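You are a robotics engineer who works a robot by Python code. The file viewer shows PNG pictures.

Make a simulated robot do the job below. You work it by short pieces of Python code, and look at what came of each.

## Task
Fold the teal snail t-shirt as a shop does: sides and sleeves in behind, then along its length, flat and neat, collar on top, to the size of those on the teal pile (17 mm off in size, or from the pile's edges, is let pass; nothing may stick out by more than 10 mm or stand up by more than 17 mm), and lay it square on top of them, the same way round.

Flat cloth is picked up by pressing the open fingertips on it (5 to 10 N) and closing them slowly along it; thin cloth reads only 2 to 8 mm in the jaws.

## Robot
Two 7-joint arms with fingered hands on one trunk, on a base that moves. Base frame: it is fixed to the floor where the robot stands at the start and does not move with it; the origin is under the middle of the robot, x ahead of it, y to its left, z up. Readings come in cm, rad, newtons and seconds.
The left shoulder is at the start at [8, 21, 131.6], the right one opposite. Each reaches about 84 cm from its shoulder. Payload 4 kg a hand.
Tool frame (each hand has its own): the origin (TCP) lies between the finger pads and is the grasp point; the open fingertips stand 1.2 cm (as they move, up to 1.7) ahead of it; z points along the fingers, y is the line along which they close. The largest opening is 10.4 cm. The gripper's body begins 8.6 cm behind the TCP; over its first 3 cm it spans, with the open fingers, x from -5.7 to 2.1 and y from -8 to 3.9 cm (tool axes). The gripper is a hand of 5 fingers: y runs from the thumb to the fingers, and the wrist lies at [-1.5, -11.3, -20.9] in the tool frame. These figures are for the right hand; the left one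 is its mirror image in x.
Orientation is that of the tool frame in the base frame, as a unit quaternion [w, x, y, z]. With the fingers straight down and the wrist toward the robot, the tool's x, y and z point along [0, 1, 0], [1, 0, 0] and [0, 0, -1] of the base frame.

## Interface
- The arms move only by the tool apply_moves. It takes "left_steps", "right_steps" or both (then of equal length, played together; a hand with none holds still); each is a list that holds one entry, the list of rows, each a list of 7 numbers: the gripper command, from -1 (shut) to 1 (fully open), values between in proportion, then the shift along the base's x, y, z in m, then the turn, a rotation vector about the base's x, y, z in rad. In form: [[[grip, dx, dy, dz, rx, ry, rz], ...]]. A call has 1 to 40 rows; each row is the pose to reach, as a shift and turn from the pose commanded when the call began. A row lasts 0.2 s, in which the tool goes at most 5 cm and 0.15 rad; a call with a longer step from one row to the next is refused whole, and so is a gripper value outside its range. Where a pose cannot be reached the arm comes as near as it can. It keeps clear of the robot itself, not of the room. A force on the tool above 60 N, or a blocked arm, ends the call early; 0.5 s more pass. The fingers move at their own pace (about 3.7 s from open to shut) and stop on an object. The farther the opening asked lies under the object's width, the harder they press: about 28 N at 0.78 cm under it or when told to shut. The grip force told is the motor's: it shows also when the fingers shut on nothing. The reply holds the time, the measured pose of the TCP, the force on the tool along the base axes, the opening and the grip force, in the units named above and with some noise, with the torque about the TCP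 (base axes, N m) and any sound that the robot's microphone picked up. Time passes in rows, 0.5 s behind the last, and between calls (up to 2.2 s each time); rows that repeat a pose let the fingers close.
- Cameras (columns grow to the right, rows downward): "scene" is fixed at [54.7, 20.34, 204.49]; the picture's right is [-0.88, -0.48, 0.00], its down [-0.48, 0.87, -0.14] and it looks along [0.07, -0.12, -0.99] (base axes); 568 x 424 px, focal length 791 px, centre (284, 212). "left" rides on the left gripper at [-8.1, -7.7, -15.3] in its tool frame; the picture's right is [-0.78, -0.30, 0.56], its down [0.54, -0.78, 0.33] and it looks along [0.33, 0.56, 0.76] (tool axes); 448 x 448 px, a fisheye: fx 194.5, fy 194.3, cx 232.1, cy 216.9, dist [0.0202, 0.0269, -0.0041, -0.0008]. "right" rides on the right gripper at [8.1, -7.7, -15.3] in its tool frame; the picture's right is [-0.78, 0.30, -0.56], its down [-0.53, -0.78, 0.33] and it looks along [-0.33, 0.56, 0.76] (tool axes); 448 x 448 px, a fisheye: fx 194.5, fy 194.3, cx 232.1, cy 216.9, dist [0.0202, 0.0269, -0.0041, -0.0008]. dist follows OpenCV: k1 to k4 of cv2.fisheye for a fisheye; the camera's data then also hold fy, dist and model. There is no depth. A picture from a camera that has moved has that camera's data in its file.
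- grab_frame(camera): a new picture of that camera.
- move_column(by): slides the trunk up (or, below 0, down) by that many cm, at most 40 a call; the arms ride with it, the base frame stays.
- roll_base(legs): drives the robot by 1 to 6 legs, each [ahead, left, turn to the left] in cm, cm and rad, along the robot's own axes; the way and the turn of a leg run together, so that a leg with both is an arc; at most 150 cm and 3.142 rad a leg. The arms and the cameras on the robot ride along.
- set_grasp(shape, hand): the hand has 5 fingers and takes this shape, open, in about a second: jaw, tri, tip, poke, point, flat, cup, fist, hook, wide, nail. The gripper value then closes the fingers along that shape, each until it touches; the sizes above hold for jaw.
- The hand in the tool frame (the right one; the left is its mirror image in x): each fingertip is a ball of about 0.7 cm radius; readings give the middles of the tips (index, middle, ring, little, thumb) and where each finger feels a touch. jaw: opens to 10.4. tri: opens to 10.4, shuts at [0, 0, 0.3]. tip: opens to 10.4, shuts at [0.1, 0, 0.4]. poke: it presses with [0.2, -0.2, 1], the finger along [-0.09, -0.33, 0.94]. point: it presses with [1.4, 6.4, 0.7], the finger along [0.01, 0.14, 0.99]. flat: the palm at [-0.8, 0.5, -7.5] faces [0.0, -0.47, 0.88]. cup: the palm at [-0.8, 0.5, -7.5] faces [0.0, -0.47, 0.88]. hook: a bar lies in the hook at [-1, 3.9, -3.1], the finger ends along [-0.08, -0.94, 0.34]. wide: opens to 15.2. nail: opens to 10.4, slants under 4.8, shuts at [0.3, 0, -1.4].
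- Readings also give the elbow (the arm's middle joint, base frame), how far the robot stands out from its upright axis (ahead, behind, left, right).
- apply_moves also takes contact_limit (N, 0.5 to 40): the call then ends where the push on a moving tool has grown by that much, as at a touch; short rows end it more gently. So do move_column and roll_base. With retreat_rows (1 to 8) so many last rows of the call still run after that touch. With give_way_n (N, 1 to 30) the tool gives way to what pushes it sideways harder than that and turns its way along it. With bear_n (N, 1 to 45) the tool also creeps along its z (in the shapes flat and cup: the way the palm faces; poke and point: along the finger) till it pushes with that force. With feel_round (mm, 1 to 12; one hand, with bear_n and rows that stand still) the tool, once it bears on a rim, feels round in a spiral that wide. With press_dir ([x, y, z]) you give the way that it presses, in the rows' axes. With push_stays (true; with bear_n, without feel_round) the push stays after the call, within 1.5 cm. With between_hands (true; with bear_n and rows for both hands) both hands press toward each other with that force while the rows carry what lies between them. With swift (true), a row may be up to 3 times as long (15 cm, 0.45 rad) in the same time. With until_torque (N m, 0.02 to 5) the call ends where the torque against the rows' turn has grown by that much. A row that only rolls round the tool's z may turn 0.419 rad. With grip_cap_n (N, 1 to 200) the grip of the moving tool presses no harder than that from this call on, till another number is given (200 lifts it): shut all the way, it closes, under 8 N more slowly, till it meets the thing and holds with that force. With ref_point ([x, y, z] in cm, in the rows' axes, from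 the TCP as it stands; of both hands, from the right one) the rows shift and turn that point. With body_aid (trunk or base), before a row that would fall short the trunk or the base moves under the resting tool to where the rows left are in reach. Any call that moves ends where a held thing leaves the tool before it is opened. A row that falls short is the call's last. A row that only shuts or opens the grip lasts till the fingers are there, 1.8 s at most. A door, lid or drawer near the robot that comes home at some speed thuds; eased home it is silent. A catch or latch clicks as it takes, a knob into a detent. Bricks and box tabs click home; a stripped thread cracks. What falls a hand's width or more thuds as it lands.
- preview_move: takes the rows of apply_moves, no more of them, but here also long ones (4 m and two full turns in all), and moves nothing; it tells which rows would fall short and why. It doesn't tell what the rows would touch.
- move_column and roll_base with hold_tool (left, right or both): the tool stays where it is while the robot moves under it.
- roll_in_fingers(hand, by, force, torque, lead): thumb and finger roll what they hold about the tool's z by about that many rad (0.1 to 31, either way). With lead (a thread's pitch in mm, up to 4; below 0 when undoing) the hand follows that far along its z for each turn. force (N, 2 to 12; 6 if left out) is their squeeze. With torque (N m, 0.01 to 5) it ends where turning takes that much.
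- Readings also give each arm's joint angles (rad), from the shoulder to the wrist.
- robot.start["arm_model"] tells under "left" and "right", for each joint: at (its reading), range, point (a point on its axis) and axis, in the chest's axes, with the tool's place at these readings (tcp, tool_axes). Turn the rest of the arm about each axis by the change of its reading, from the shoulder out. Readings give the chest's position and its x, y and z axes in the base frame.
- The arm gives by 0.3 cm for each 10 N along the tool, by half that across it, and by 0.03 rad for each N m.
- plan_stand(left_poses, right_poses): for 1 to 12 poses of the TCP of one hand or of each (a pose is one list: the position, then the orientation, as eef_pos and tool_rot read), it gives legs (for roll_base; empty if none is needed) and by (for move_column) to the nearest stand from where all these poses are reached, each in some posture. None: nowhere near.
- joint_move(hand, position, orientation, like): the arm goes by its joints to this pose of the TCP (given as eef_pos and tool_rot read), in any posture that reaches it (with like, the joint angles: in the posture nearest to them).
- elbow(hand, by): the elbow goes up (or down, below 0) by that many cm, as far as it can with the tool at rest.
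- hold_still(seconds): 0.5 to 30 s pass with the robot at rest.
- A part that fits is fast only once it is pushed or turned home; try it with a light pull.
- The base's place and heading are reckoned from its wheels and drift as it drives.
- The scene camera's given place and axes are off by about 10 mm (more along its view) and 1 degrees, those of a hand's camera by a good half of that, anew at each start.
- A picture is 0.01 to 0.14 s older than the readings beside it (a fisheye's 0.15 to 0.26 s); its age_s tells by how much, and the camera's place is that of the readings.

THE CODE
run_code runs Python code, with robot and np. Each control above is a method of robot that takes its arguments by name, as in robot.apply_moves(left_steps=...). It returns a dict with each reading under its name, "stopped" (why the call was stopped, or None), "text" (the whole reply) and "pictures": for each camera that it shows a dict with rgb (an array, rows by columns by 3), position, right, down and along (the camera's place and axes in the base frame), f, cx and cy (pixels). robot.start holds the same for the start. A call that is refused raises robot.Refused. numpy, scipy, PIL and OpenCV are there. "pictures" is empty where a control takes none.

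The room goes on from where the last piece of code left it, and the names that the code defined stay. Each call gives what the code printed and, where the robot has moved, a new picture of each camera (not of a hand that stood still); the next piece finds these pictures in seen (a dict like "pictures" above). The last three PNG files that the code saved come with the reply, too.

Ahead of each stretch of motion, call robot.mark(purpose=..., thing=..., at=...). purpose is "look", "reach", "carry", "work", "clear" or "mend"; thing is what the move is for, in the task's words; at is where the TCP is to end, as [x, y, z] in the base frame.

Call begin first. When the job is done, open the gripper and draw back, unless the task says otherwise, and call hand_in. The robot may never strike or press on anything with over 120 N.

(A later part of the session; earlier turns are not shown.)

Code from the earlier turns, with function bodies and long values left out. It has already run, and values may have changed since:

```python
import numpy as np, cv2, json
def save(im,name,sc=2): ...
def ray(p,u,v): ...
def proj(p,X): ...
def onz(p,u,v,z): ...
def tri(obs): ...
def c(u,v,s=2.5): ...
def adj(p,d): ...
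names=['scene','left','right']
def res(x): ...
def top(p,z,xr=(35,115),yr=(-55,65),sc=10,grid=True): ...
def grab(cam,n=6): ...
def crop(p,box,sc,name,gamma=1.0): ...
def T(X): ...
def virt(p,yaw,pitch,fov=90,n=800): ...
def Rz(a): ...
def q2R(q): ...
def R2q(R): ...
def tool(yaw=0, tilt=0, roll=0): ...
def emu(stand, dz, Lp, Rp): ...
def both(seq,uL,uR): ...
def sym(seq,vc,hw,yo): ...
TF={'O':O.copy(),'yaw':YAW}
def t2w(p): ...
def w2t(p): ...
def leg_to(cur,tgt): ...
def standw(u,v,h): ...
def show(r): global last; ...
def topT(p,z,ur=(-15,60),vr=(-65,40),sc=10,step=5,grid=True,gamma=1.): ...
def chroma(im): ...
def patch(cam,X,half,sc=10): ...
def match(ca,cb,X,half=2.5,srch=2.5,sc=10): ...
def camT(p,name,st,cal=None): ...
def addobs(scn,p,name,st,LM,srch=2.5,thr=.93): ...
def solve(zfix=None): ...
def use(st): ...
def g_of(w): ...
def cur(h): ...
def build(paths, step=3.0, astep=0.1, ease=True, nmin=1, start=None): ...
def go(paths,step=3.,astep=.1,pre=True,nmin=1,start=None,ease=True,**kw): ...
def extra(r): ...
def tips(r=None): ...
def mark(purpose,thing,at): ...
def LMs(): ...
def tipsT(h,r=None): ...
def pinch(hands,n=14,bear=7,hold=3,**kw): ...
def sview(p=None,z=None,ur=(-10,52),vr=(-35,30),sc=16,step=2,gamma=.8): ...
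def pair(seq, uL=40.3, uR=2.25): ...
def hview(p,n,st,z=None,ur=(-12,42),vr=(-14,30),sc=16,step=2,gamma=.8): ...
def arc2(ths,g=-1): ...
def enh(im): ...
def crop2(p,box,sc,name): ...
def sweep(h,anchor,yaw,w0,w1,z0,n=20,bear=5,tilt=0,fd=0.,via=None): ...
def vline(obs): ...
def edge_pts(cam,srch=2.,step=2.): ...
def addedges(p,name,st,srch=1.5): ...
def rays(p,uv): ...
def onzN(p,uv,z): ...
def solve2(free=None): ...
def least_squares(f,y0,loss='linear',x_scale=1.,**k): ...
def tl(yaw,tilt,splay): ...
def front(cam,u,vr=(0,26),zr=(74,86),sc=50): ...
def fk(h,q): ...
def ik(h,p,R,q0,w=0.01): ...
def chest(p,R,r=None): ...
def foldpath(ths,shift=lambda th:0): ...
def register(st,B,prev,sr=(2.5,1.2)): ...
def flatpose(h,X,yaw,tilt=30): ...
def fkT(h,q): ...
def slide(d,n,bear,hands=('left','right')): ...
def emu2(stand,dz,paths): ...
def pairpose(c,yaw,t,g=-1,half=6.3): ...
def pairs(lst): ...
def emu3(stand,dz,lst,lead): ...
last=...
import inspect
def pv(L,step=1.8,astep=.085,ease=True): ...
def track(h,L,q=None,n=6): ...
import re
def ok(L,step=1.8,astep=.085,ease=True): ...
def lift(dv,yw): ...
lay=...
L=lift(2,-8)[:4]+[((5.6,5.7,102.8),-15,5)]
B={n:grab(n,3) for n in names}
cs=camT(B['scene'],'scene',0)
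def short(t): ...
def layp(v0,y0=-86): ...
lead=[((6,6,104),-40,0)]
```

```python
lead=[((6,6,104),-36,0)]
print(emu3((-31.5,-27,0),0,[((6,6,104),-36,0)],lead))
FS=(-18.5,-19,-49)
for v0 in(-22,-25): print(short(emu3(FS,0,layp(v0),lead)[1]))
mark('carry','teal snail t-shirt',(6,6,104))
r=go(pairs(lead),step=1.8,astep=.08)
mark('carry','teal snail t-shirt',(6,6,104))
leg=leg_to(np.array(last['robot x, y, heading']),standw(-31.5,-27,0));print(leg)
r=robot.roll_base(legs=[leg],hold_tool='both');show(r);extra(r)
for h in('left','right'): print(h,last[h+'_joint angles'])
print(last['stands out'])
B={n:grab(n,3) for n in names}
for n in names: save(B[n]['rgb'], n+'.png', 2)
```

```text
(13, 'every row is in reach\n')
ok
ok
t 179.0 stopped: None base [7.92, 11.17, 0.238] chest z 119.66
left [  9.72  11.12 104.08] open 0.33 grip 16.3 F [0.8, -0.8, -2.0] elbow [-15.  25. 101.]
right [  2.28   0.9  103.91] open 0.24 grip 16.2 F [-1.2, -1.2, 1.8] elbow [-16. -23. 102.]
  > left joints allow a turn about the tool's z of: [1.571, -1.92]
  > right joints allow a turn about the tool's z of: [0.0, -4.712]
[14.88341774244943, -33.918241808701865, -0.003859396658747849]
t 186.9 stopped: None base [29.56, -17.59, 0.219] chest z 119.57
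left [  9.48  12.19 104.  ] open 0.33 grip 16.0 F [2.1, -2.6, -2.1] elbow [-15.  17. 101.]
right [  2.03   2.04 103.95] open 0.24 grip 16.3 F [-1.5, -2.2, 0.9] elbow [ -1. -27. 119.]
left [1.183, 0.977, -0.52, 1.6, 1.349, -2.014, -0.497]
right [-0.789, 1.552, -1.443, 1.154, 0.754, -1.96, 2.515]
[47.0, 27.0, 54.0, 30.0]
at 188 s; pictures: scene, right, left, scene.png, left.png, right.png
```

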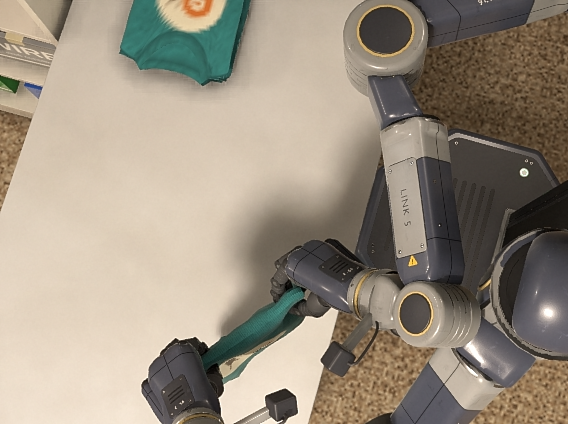

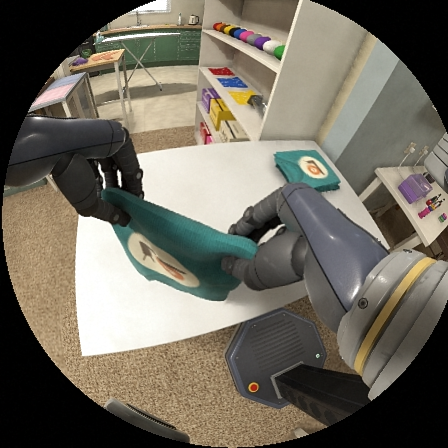

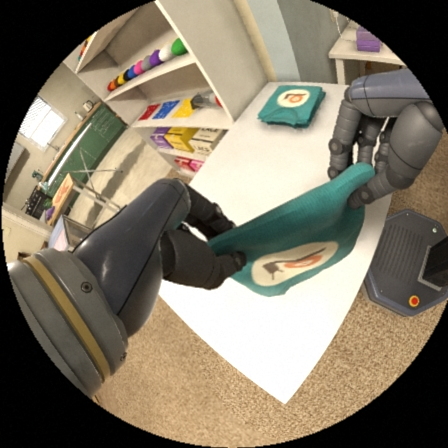

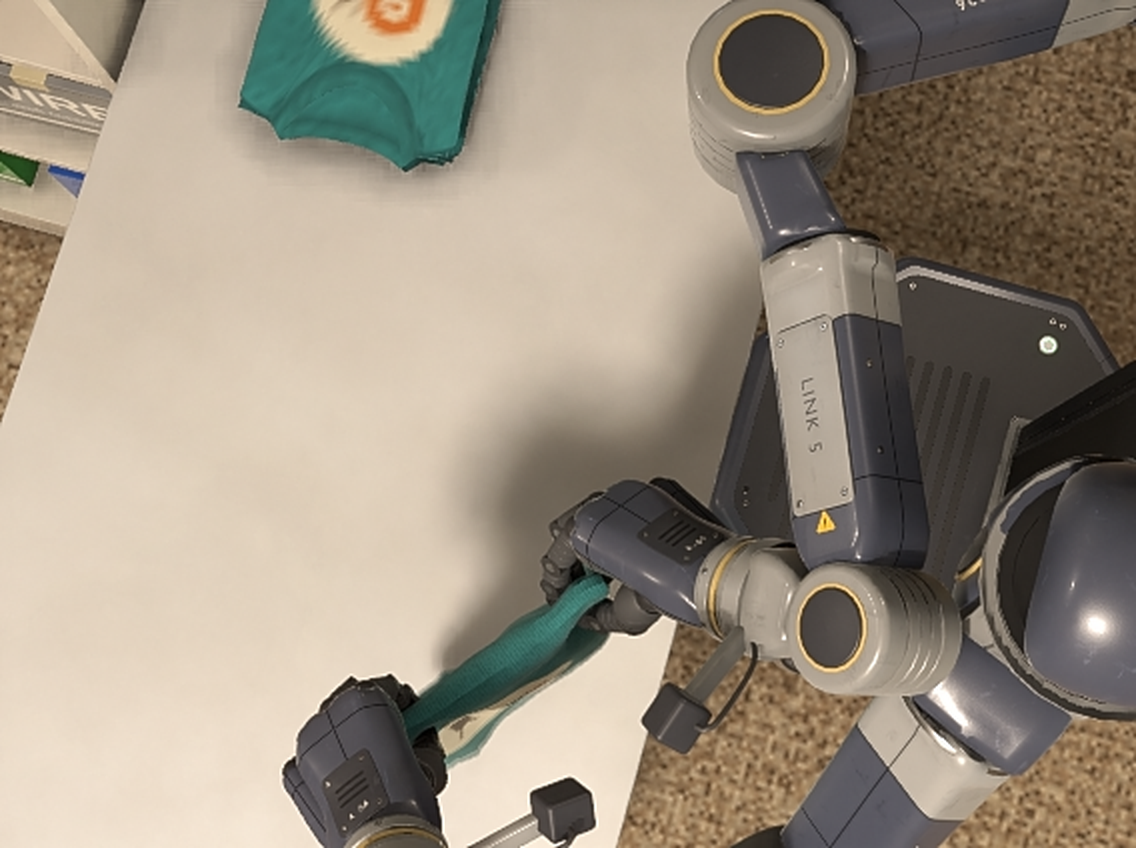

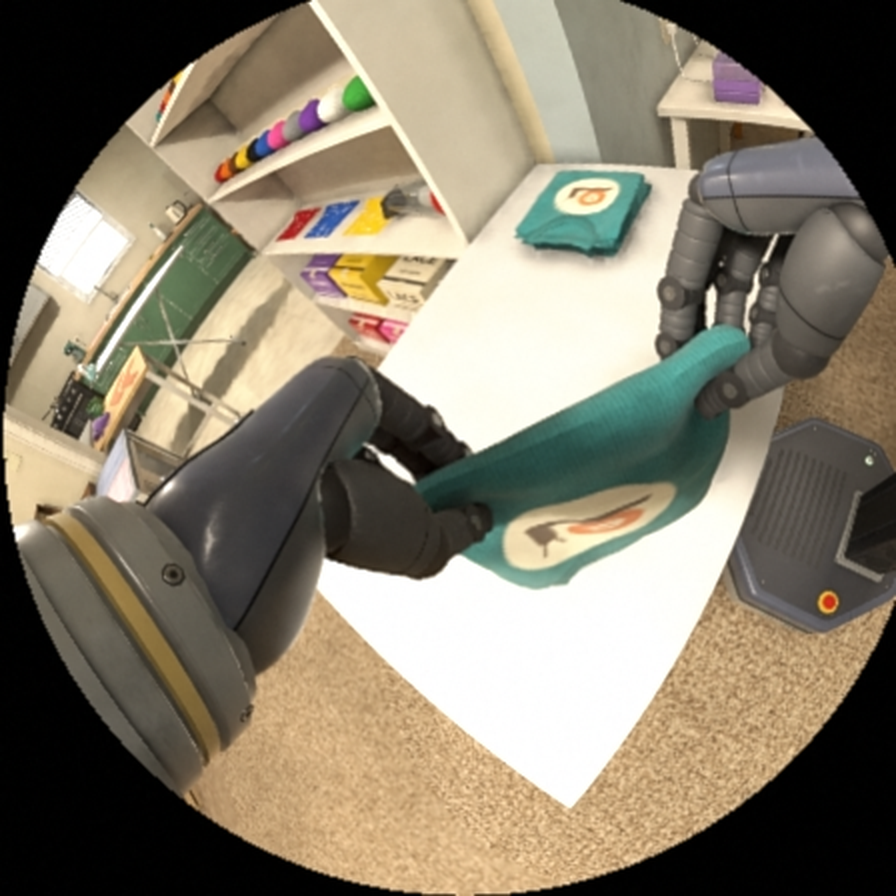

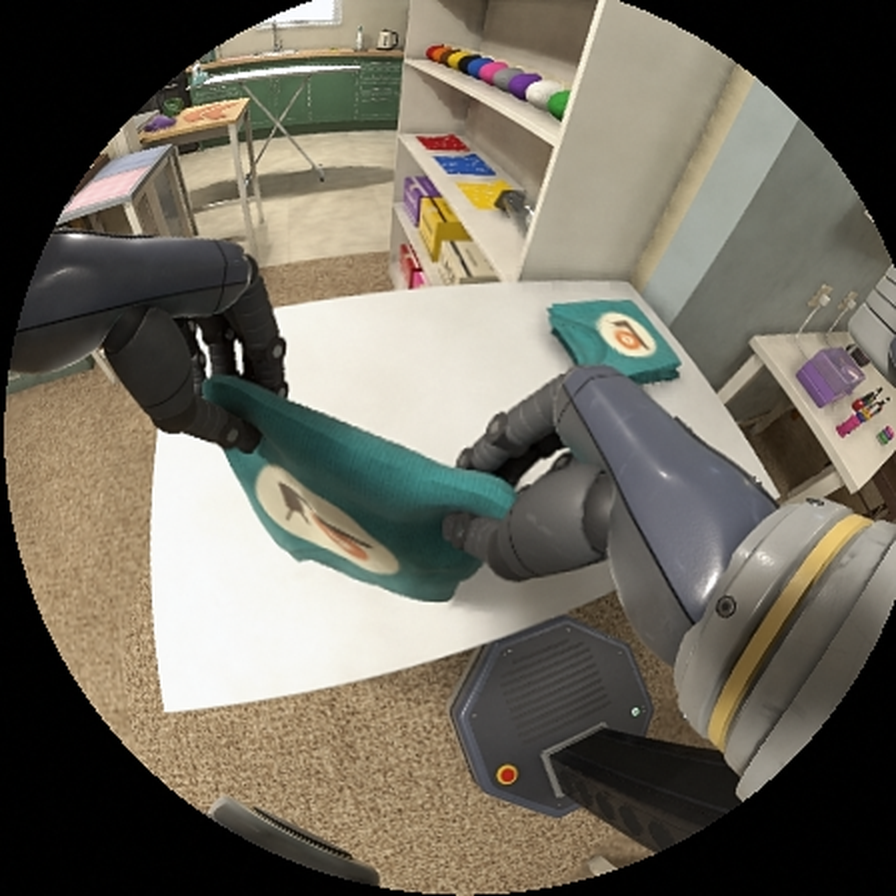

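```python
res={}
for st in(FS,(-19,-20,-47),(-18,-18,-51)):
    print(st,[short(emu3(st,0,layp(v0),[])[1]) for v0 in(-22,-25)])
bx,by,bh=last['robot x, y, heading'];print(w2t([bx,by,0]),np.degrees(bh-TF['yaw']))
```

```text
(-18.5, -19, -49) ['ok', 'ok']
(-19, -20, -47) ['ok', 'ok']
(-18, -18, -51) ['ok', 'ok']
[-32.07182474 -26.10645416   0.        ] -0.8674926707354201
at 188 s; pictures: scene
```

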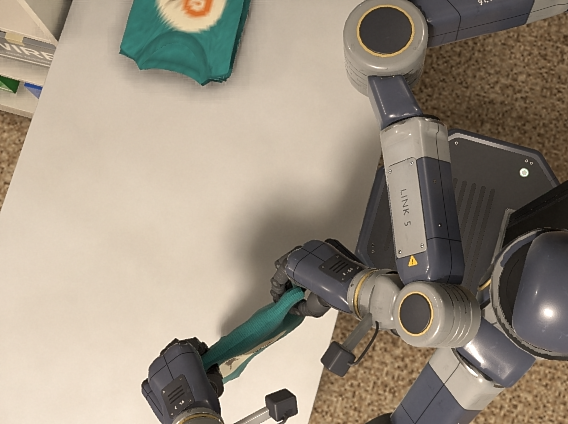

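```python
mark('carry','teal snail t-shirt',(31,-25,104))
leg=leg_to(np.array(last['robot x, y, heading']),standw(*FS));print(leg)
r=robot.roll_base(legs=[leg],contact_limit=20);show(r);extra(r)
B={n:grab(n,3) for n in names}
register(6,B,5)
for n in names: save(B[n]['rgb'], n+'.png', 2)
```

```text
[9.590538978451928, 12.53080811777026, -0.8400707301359692]
t 194.9 stopped: None base [41.14, -7.6, -0.625] chest z 119.57
left [ 37.25 -25.06 104.03] open 0.33 grip 16.2 F [-2.0, -1.9, -0.2] elbow [ 25.  -3. 101.]
right [ 24.74 -26.11 103.97] open 0.27 grip 16.6 F [-1.2, 0.1, 0.0] elbow [  0. -43. 119.]
edges med px [0.35, 0.29] pts []
table [ -5.023  50.788 -59.944  32.078  -0.001] {6: array([54.296, 16.252,  0.22 ])}
edges med px [0.31, 0.29] pts []
table [ -5.023  50.788 -59.944  32.078  -0.001] {6: array([54.284, 16.207,  0.222])}
[[0, 14, 10, 0], [9, 14, 4, 0]]
t 194.9 stopped: None base [41.14, -7.6, -0.625] chest z 119.57
left [ 37.75 -25.63 104.03] open 0.33 grip 16.2 F [-2.0, -1.9, -0.2] elbow [ 25.  -4. 101.]
right [ 25.25 -26.83 103.97] open 0.27 grip 16.6 F [-1.2, 0.1, 0.0] elbow [  1. -44. 119.]
stand [-18.1 -20.3   0. ] -48.5
at 195 s; pictures: scene, right, left, scene.png, left.png, right.png
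```

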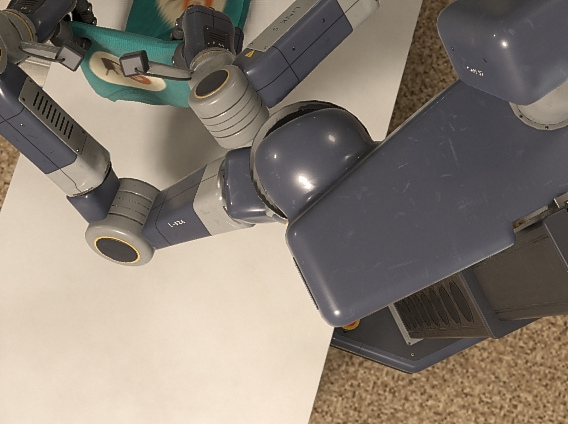

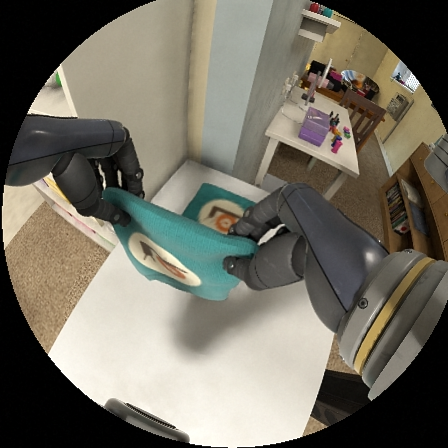

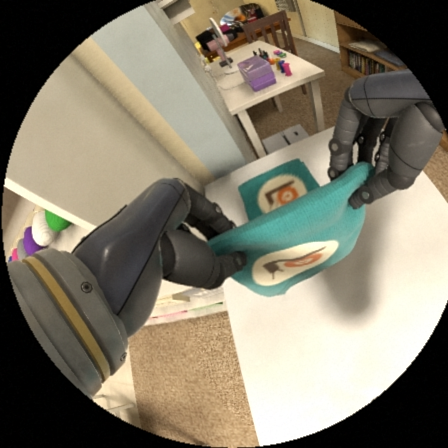

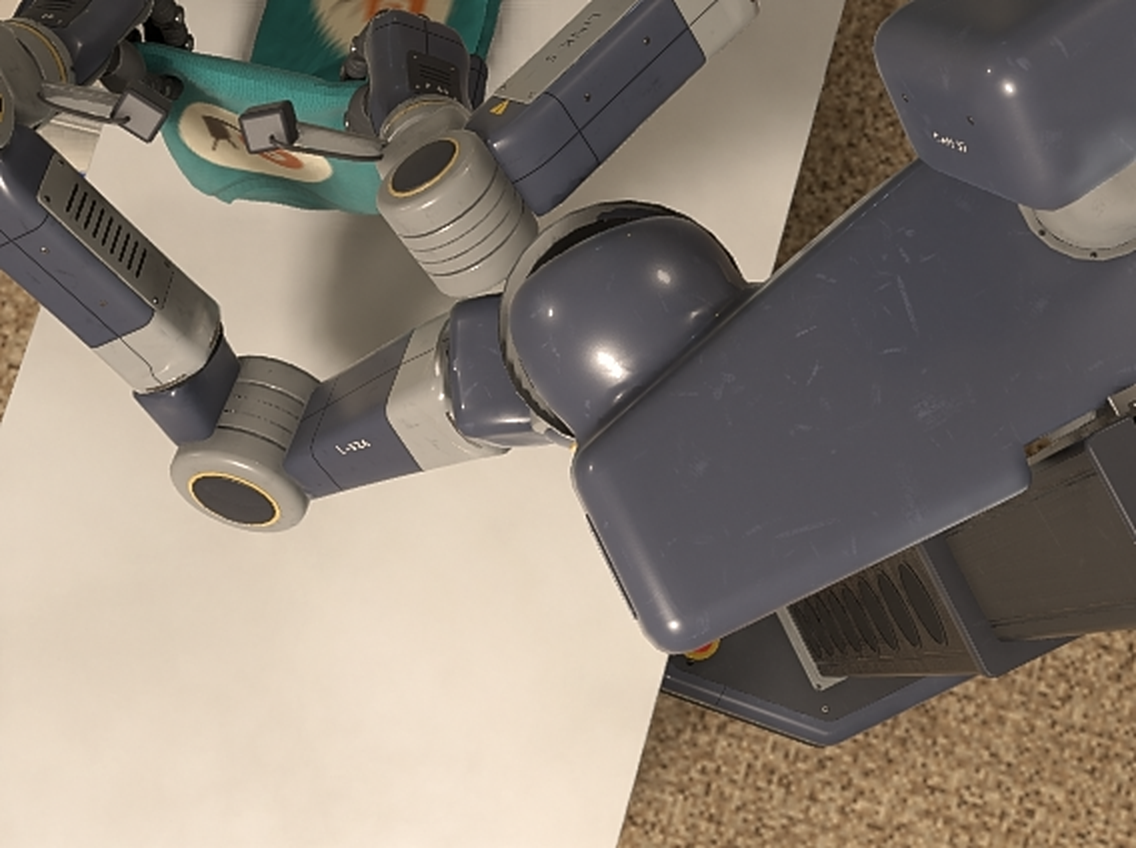

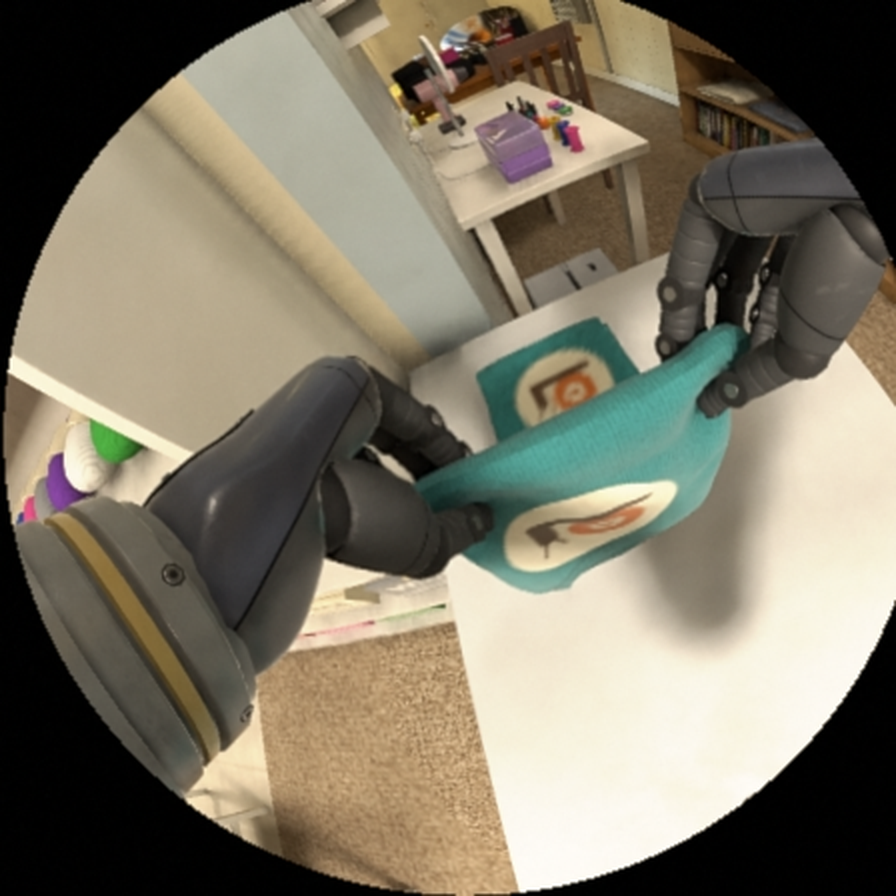

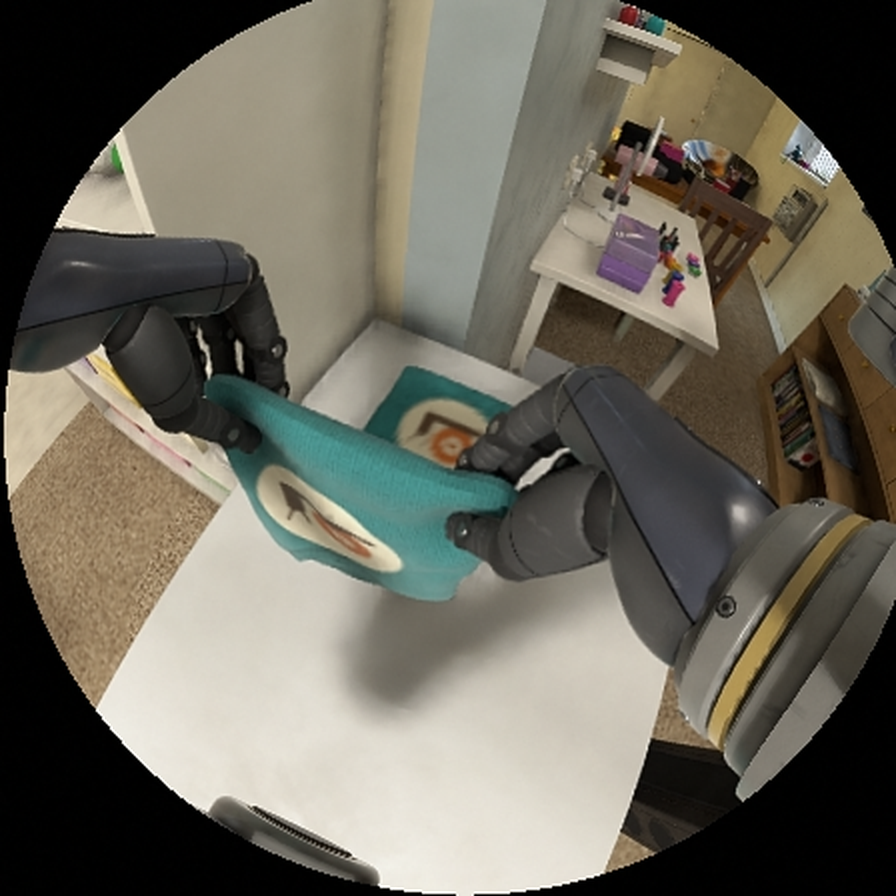

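```python
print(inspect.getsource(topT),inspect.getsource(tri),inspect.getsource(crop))
B6=B
a=hview(B['left'],'left',6,83.5,(14,54),(-62,-22),16);b=hview(B['right'],'right',6,83.5,(14,54),(-62,-22),16)
save(np.hstack([np.array(a),np.array(b)]),'a.png',1)
crop(B['left'],(195,150,395,310),5,'l.png');crop(B['right'],(85,175,285,315),5,'r.png')
```

```text
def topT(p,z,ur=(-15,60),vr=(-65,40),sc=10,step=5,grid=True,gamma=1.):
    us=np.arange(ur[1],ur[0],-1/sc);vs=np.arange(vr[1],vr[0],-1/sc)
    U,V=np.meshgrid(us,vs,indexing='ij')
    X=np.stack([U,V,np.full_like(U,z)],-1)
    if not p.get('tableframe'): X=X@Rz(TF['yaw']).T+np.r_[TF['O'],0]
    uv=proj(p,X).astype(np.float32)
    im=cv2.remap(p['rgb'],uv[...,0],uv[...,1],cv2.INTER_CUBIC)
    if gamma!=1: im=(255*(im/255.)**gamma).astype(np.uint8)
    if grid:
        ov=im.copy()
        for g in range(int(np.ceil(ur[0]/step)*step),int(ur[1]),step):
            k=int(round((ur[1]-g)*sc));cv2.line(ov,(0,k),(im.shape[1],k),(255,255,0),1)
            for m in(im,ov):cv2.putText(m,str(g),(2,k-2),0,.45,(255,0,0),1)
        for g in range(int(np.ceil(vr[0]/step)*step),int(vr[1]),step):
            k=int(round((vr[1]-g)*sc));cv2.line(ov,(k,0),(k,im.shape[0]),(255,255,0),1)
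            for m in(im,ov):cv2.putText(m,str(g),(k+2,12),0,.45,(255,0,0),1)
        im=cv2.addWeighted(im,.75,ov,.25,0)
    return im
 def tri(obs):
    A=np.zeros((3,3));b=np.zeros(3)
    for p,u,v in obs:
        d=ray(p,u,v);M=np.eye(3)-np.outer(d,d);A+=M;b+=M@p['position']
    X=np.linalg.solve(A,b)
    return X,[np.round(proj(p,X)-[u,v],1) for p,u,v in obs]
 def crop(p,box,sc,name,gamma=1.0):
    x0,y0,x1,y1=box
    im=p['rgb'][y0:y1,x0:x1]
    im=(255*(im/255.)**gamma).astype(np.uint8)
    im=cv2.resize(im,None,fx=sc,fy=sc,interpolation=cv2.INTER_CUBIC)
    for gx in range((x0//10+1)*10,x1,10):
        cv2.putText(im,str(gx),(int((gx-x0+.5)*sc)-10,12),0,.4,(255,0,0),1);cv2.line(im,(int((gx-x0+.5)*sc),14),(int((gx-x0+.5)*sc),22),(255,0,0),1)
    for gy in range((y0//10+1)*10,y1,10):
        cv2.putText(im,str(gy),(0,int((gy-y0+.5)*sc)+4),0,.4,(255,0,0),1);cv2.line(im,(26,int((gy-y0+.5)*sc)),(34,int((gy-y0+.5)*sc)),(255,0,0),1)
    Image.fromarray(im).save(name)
at 195 s; pictures: a.png, l.png, r.png
```

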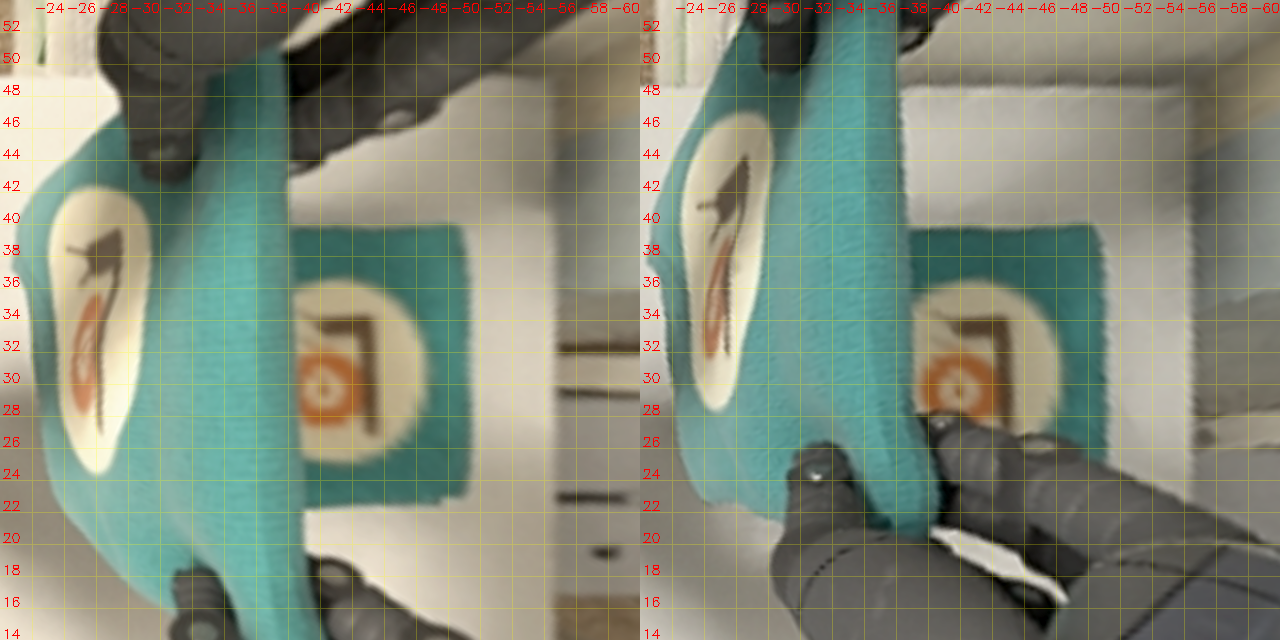

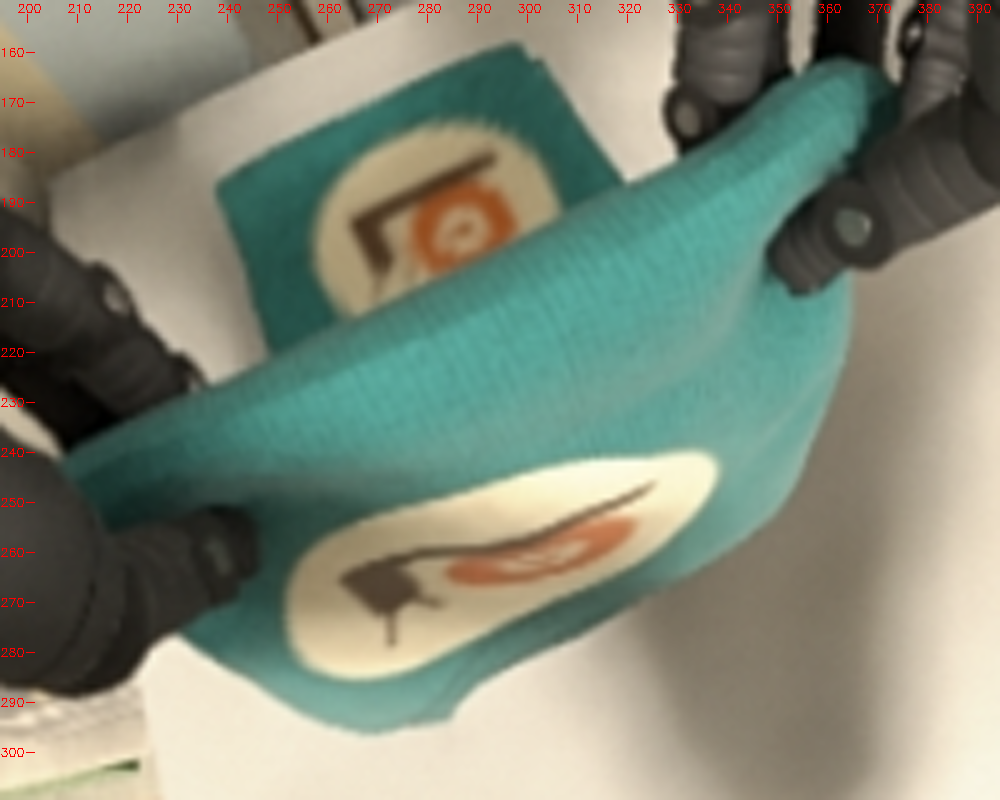

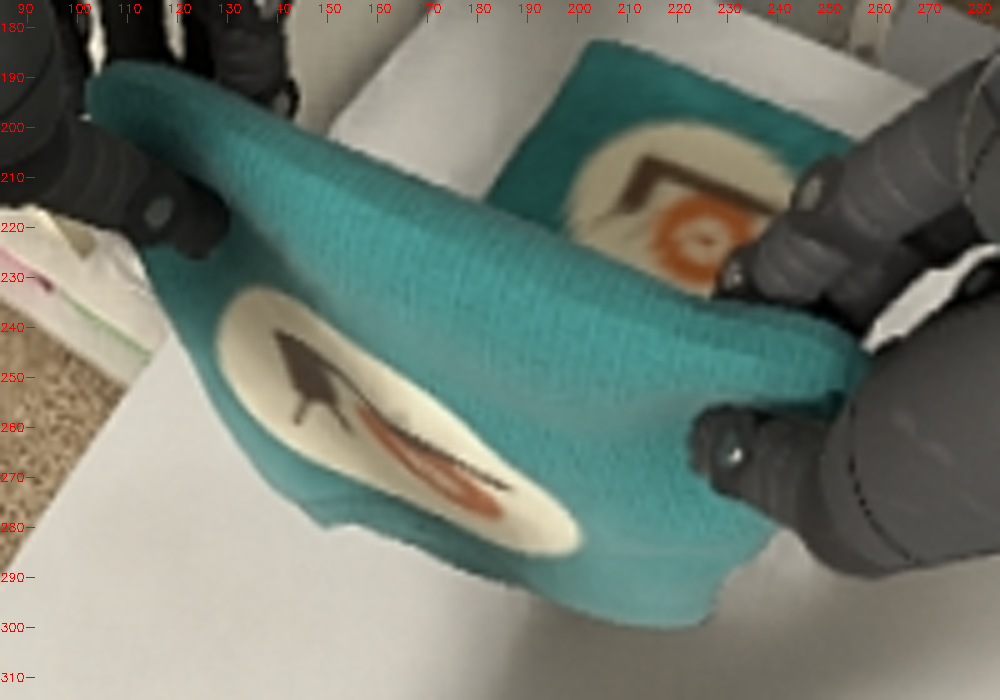

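```python
cl,cr,cs=camT(B['left'],'left',6),camT(B['right'],'right',6),camT(B['scene'],'scene',0)
print('neck L',tri([(cl,284.5,293.3),(cr,149.5,280.3)]),tri([(cl,284.5,293.3),(cr,149.5,280.3),(cs,113.5,101.5)]))
print('antenna',tri([(cl,272.5,278),(cr,144,259)]))
print('tail',tri([(cl,325,246),(cr,186.5,272.5)]))
print('head',tri([(cl,262.5,265),(cr,140,241)]))
print('pile corner',tri([(cl,237.5,187),(cr,202.5,183)]),'pile spiral',tri([(cl,287.5,195.7),(cr,225,222.7)]),'pile head',tri([(cl,264.5,193.5),(cr,212.5,206)]))
crop(B['scene'],(50,0,270,130),5,'s.png')
print(cur('left'),cur('right'))
```

```text
neck L (array([ 36.82570752, -22.30255383,  85.82447711]), [array([0.3, 0.7]), array([ 0.3, -0.7])]) (array([ 36.84341706, -22.263758  ,  85.99567808]), [array([0.1, 0.9]), array([-0.1, -0.8]), array([ 0.8, -0. ])])
antenna (array([ 36.55264234, -23.84742045,  94.22446841]), [array([0.5, 1.1]), array([ 0.4, -1. ])])
tail (array([ 29.00849353, -24.02785064,  99.12590606]), [array([0.7, 1.2]), array([ 0.4, -1.2])])
head (array([ 36.33768953, -24.67692665,  99.15180271]), [array([0.5, 1. ]), array([ 0.4, -0.9])])
pile corner (array([ 39.66177842, -49.44949383,  84.5313564 ]), [array([0.5, 0.6]), array([ 0.1, -0.7])]) pile spiral (array([ 29.65318585, -41.56595099,  84.16325707]), [array([0.3, 0.5]), array([ 0.1, -0.5])]) pile head (array([ 34.1135216 , -44.1142227 ,  84.69647023]), [array([0.6, 0.8]), array([ 0.2, -0.9])])
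(array([ 37.75147452, -25.63146037, 104.03      ]), array([[ 0.98035004,  0.09483718, -0.17297315],
       [ 0.09261142, -0.99548271, -0.02091171],
       [-0.17417498,  0.0044815 , -0.98470452]])) (array([ 25.25131737, -26.83036453, 103.97      ]), array([[ 0.89180833,  0.10630278,  0.43974723],
       [ 0.09453975, -0.99433217,  0.04863918],
       [ 0.4424253 , -0.00180324, -0.89680355]]))
at 195 s; pictures: s.png
```

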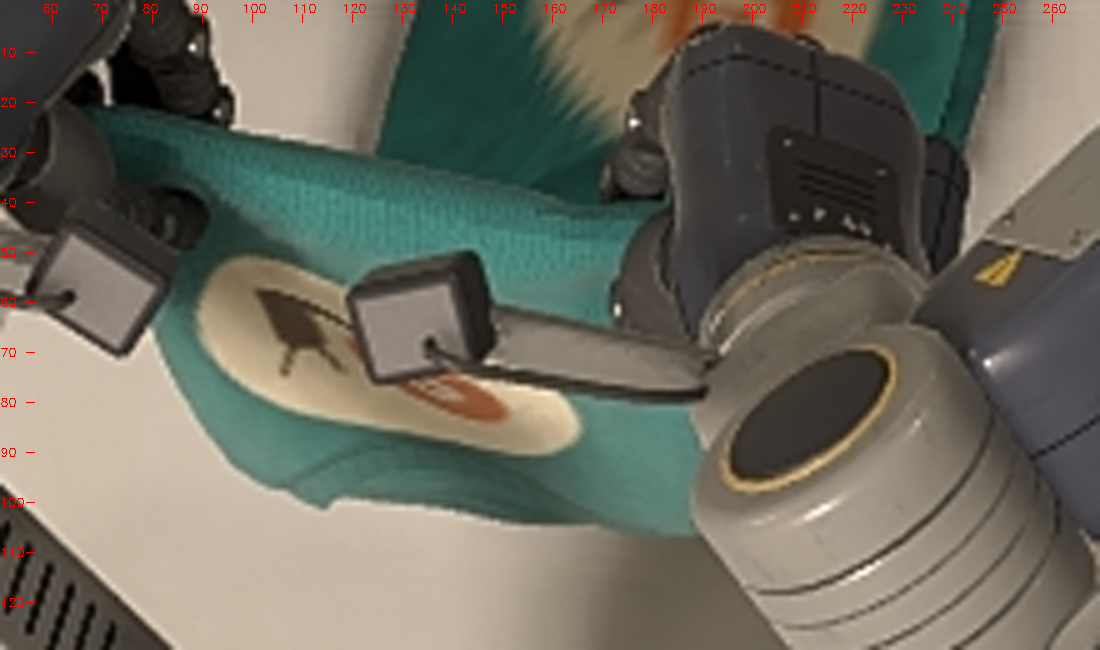

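```python
print([np.round(onz(cs,u/2,v/2,83.5),1) for u,v in((278,139),(407,170),(240,105),(450,160))])
mark('carry','teal snail t-shirt',(31.1,-43,89.8))
L=[((31.0,-27.6,101.8),-86.5,-6),((30.8,-31.5,98.3),-88,-16),((30.9,-38.5,93.3),-88,-26),((31.1,-43,89.8),-88,-32)]
print(pv(L+[((31.2,-47.6,86.3),-88,-38),((31.2,-50.3,88),-88,-36)],1.3,.07))
r=go(pairs(L),step=1.1,astep=.06)
B={n:grab(n,3) for n in names}
for n in names: save(B[n]['rgb'], n+'.png', 2)
```

```text
[array([ 35.4, -28.9,  83.5]), array([ 24.8, -29.2,  83.5]), array([ 39.2, -30.8,  83.5]), array([ 21.8, -30.9,  83.5])]
(28, 'every row is in reach\n')
t 201.0 stopped: None base [41.13, -7.6, -0.625] chest z 119.55
left [ 37.37 -42.86  89.82] open 0.33 grip 15.9 F [-2.0, 0.8, -0.2] elbow [ 31. -16. 108.]
right [ 24.76 -43.29  89.79] open 0.27 grip 16.0 F [-2.5, 0.5, 3.0] elbow [-10. -60. 107.]
  > left joints allow a turn about the tool's z of: [0.873, -2.269]
  > right joints allow a turn about the tool's z of: [1.396, -6.283]
at 201 s; pictures: scene, right, left, scene.png, left.png, right.png
```

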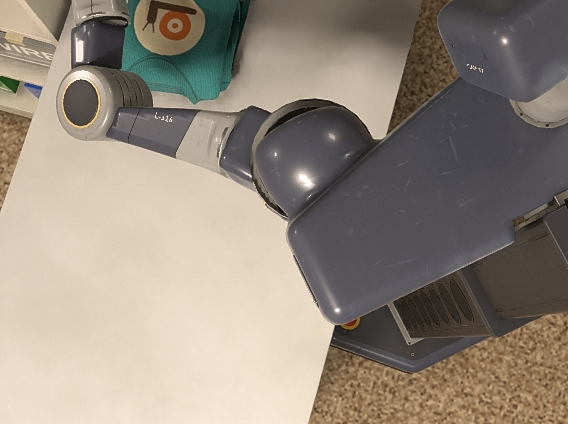

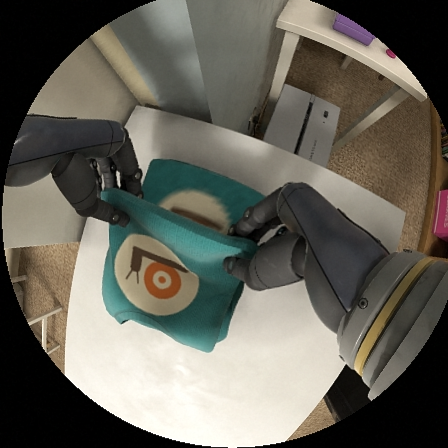

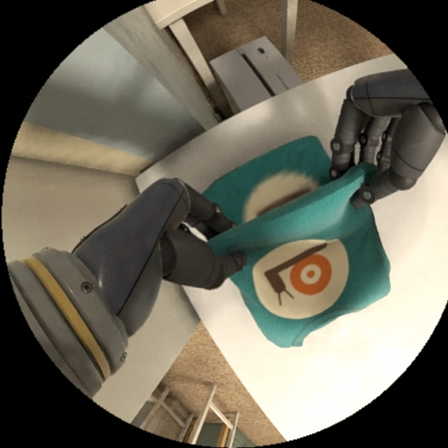

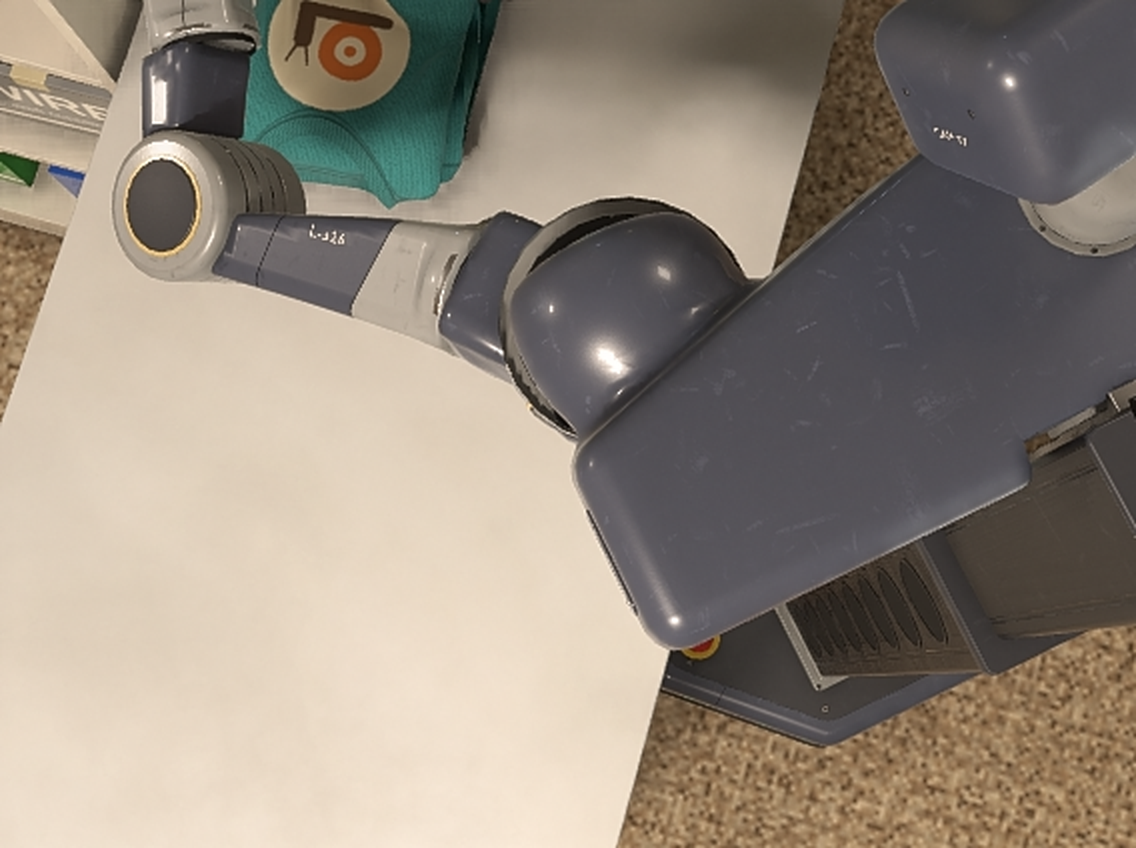

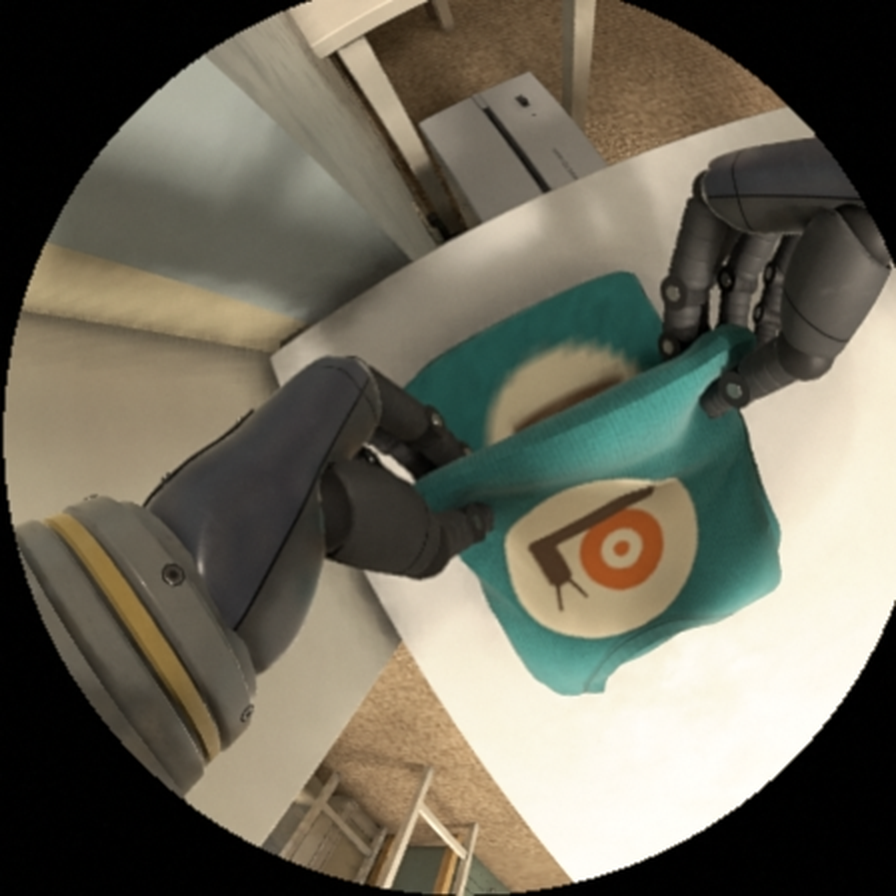

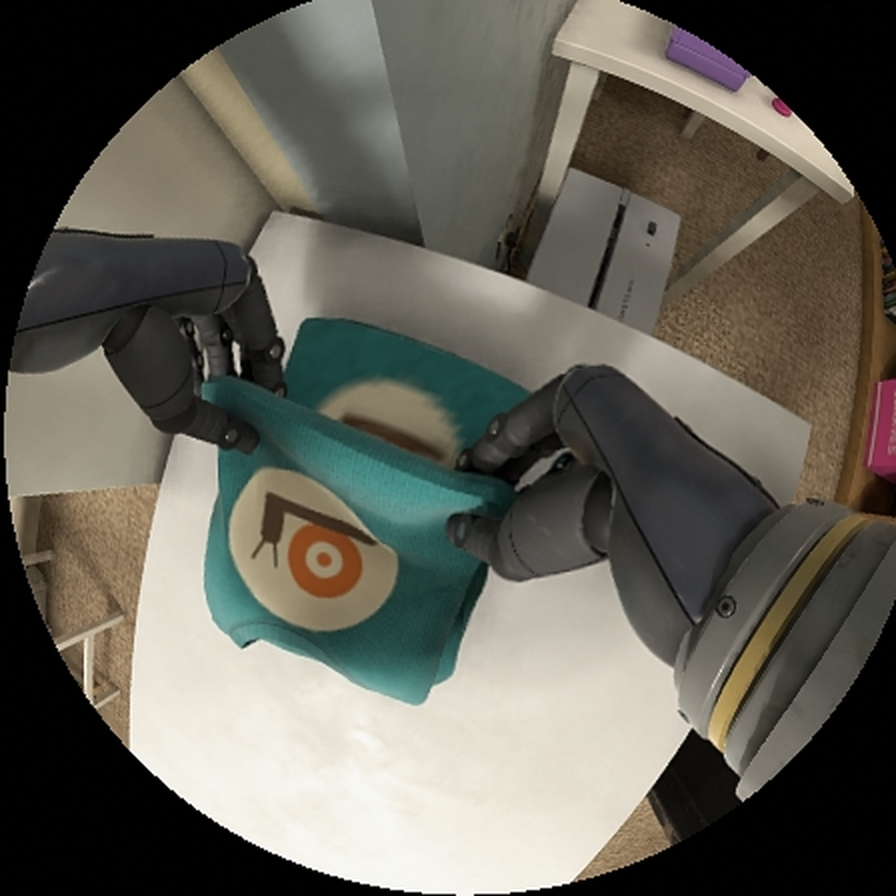

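```python
B7=B
cl,cr,cs=camT(B['left'],'left',6),camT(B['right'],'right',6),camT(B['scene'],'scene',0)
for nm,o in dict(spiral=[(cl,310.5,274.3),(cr,162,280),(cs,174.7,25.7)],ant=[(cl,280,305),(cr,126,278.5),(cs,143,30.5)],tail=[(cl,326.5,244.5),(cr,188,272),(cs,196,11.5)],neckL=[(cl,302,346),(cr,122.5,323.5)]).items():
    print(nm,tri(o[:2]),tri(o) if len(o)>2 else '')
a=hview(B['left'],'left',6,84.5,(16,46),(-56,-20),18);b=hview(B['right'],'right',6,84.5,(16,46),(-56,-20),18);c=sview(B['scene'],84.5,(16,46),(-56,-20),18)
save(np.hstack([a,b]),'a.png',1)
crop(B['scene'],(100,0,270,120),6,'s.png')
save(c,'c.png',1.5)
```

```text
spiral (array([ 31.30030735, -35.92250464,  86.03528369]), [array([0.3, 0.7]), array([ 0.3, -0.6])]) (array([ 31.22354588, -36.23113728,  86.71970782]), [array([1.1, 0.2]), array([-0.4, -1.1]), array([-0.1,  0.2])])
ant (array([ 36.08565797, -33.84555166,  86.27561407]), [array([0.2, 0.7]), array([ 0.3, -0.6])]) (array([ 35.84386481, -34.16063991,  86.84162646]), [array([1.3, 0.1]), array([ 0.2, -0.8]), array([-0.7, -0.1])])
tail (array([ 28.39529092, -38.63649233,  86.87201491]), [array([0.4, 0.8]), array([ 0.3, -0.8])]) (array([ 28.41792868, -38.93467445,  87.73493782]), [array([1.4, 0. ]), array([-0.8, -1.4]), array([-0. ,  0.4])])
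neckL (array([ 36.30790121, -23.91577772,  83.03556932]), [array([-0.1, -0.4]), array([-0.2,  0.3])])
at 201 s; pictures: a.png, s.png, c.png
```

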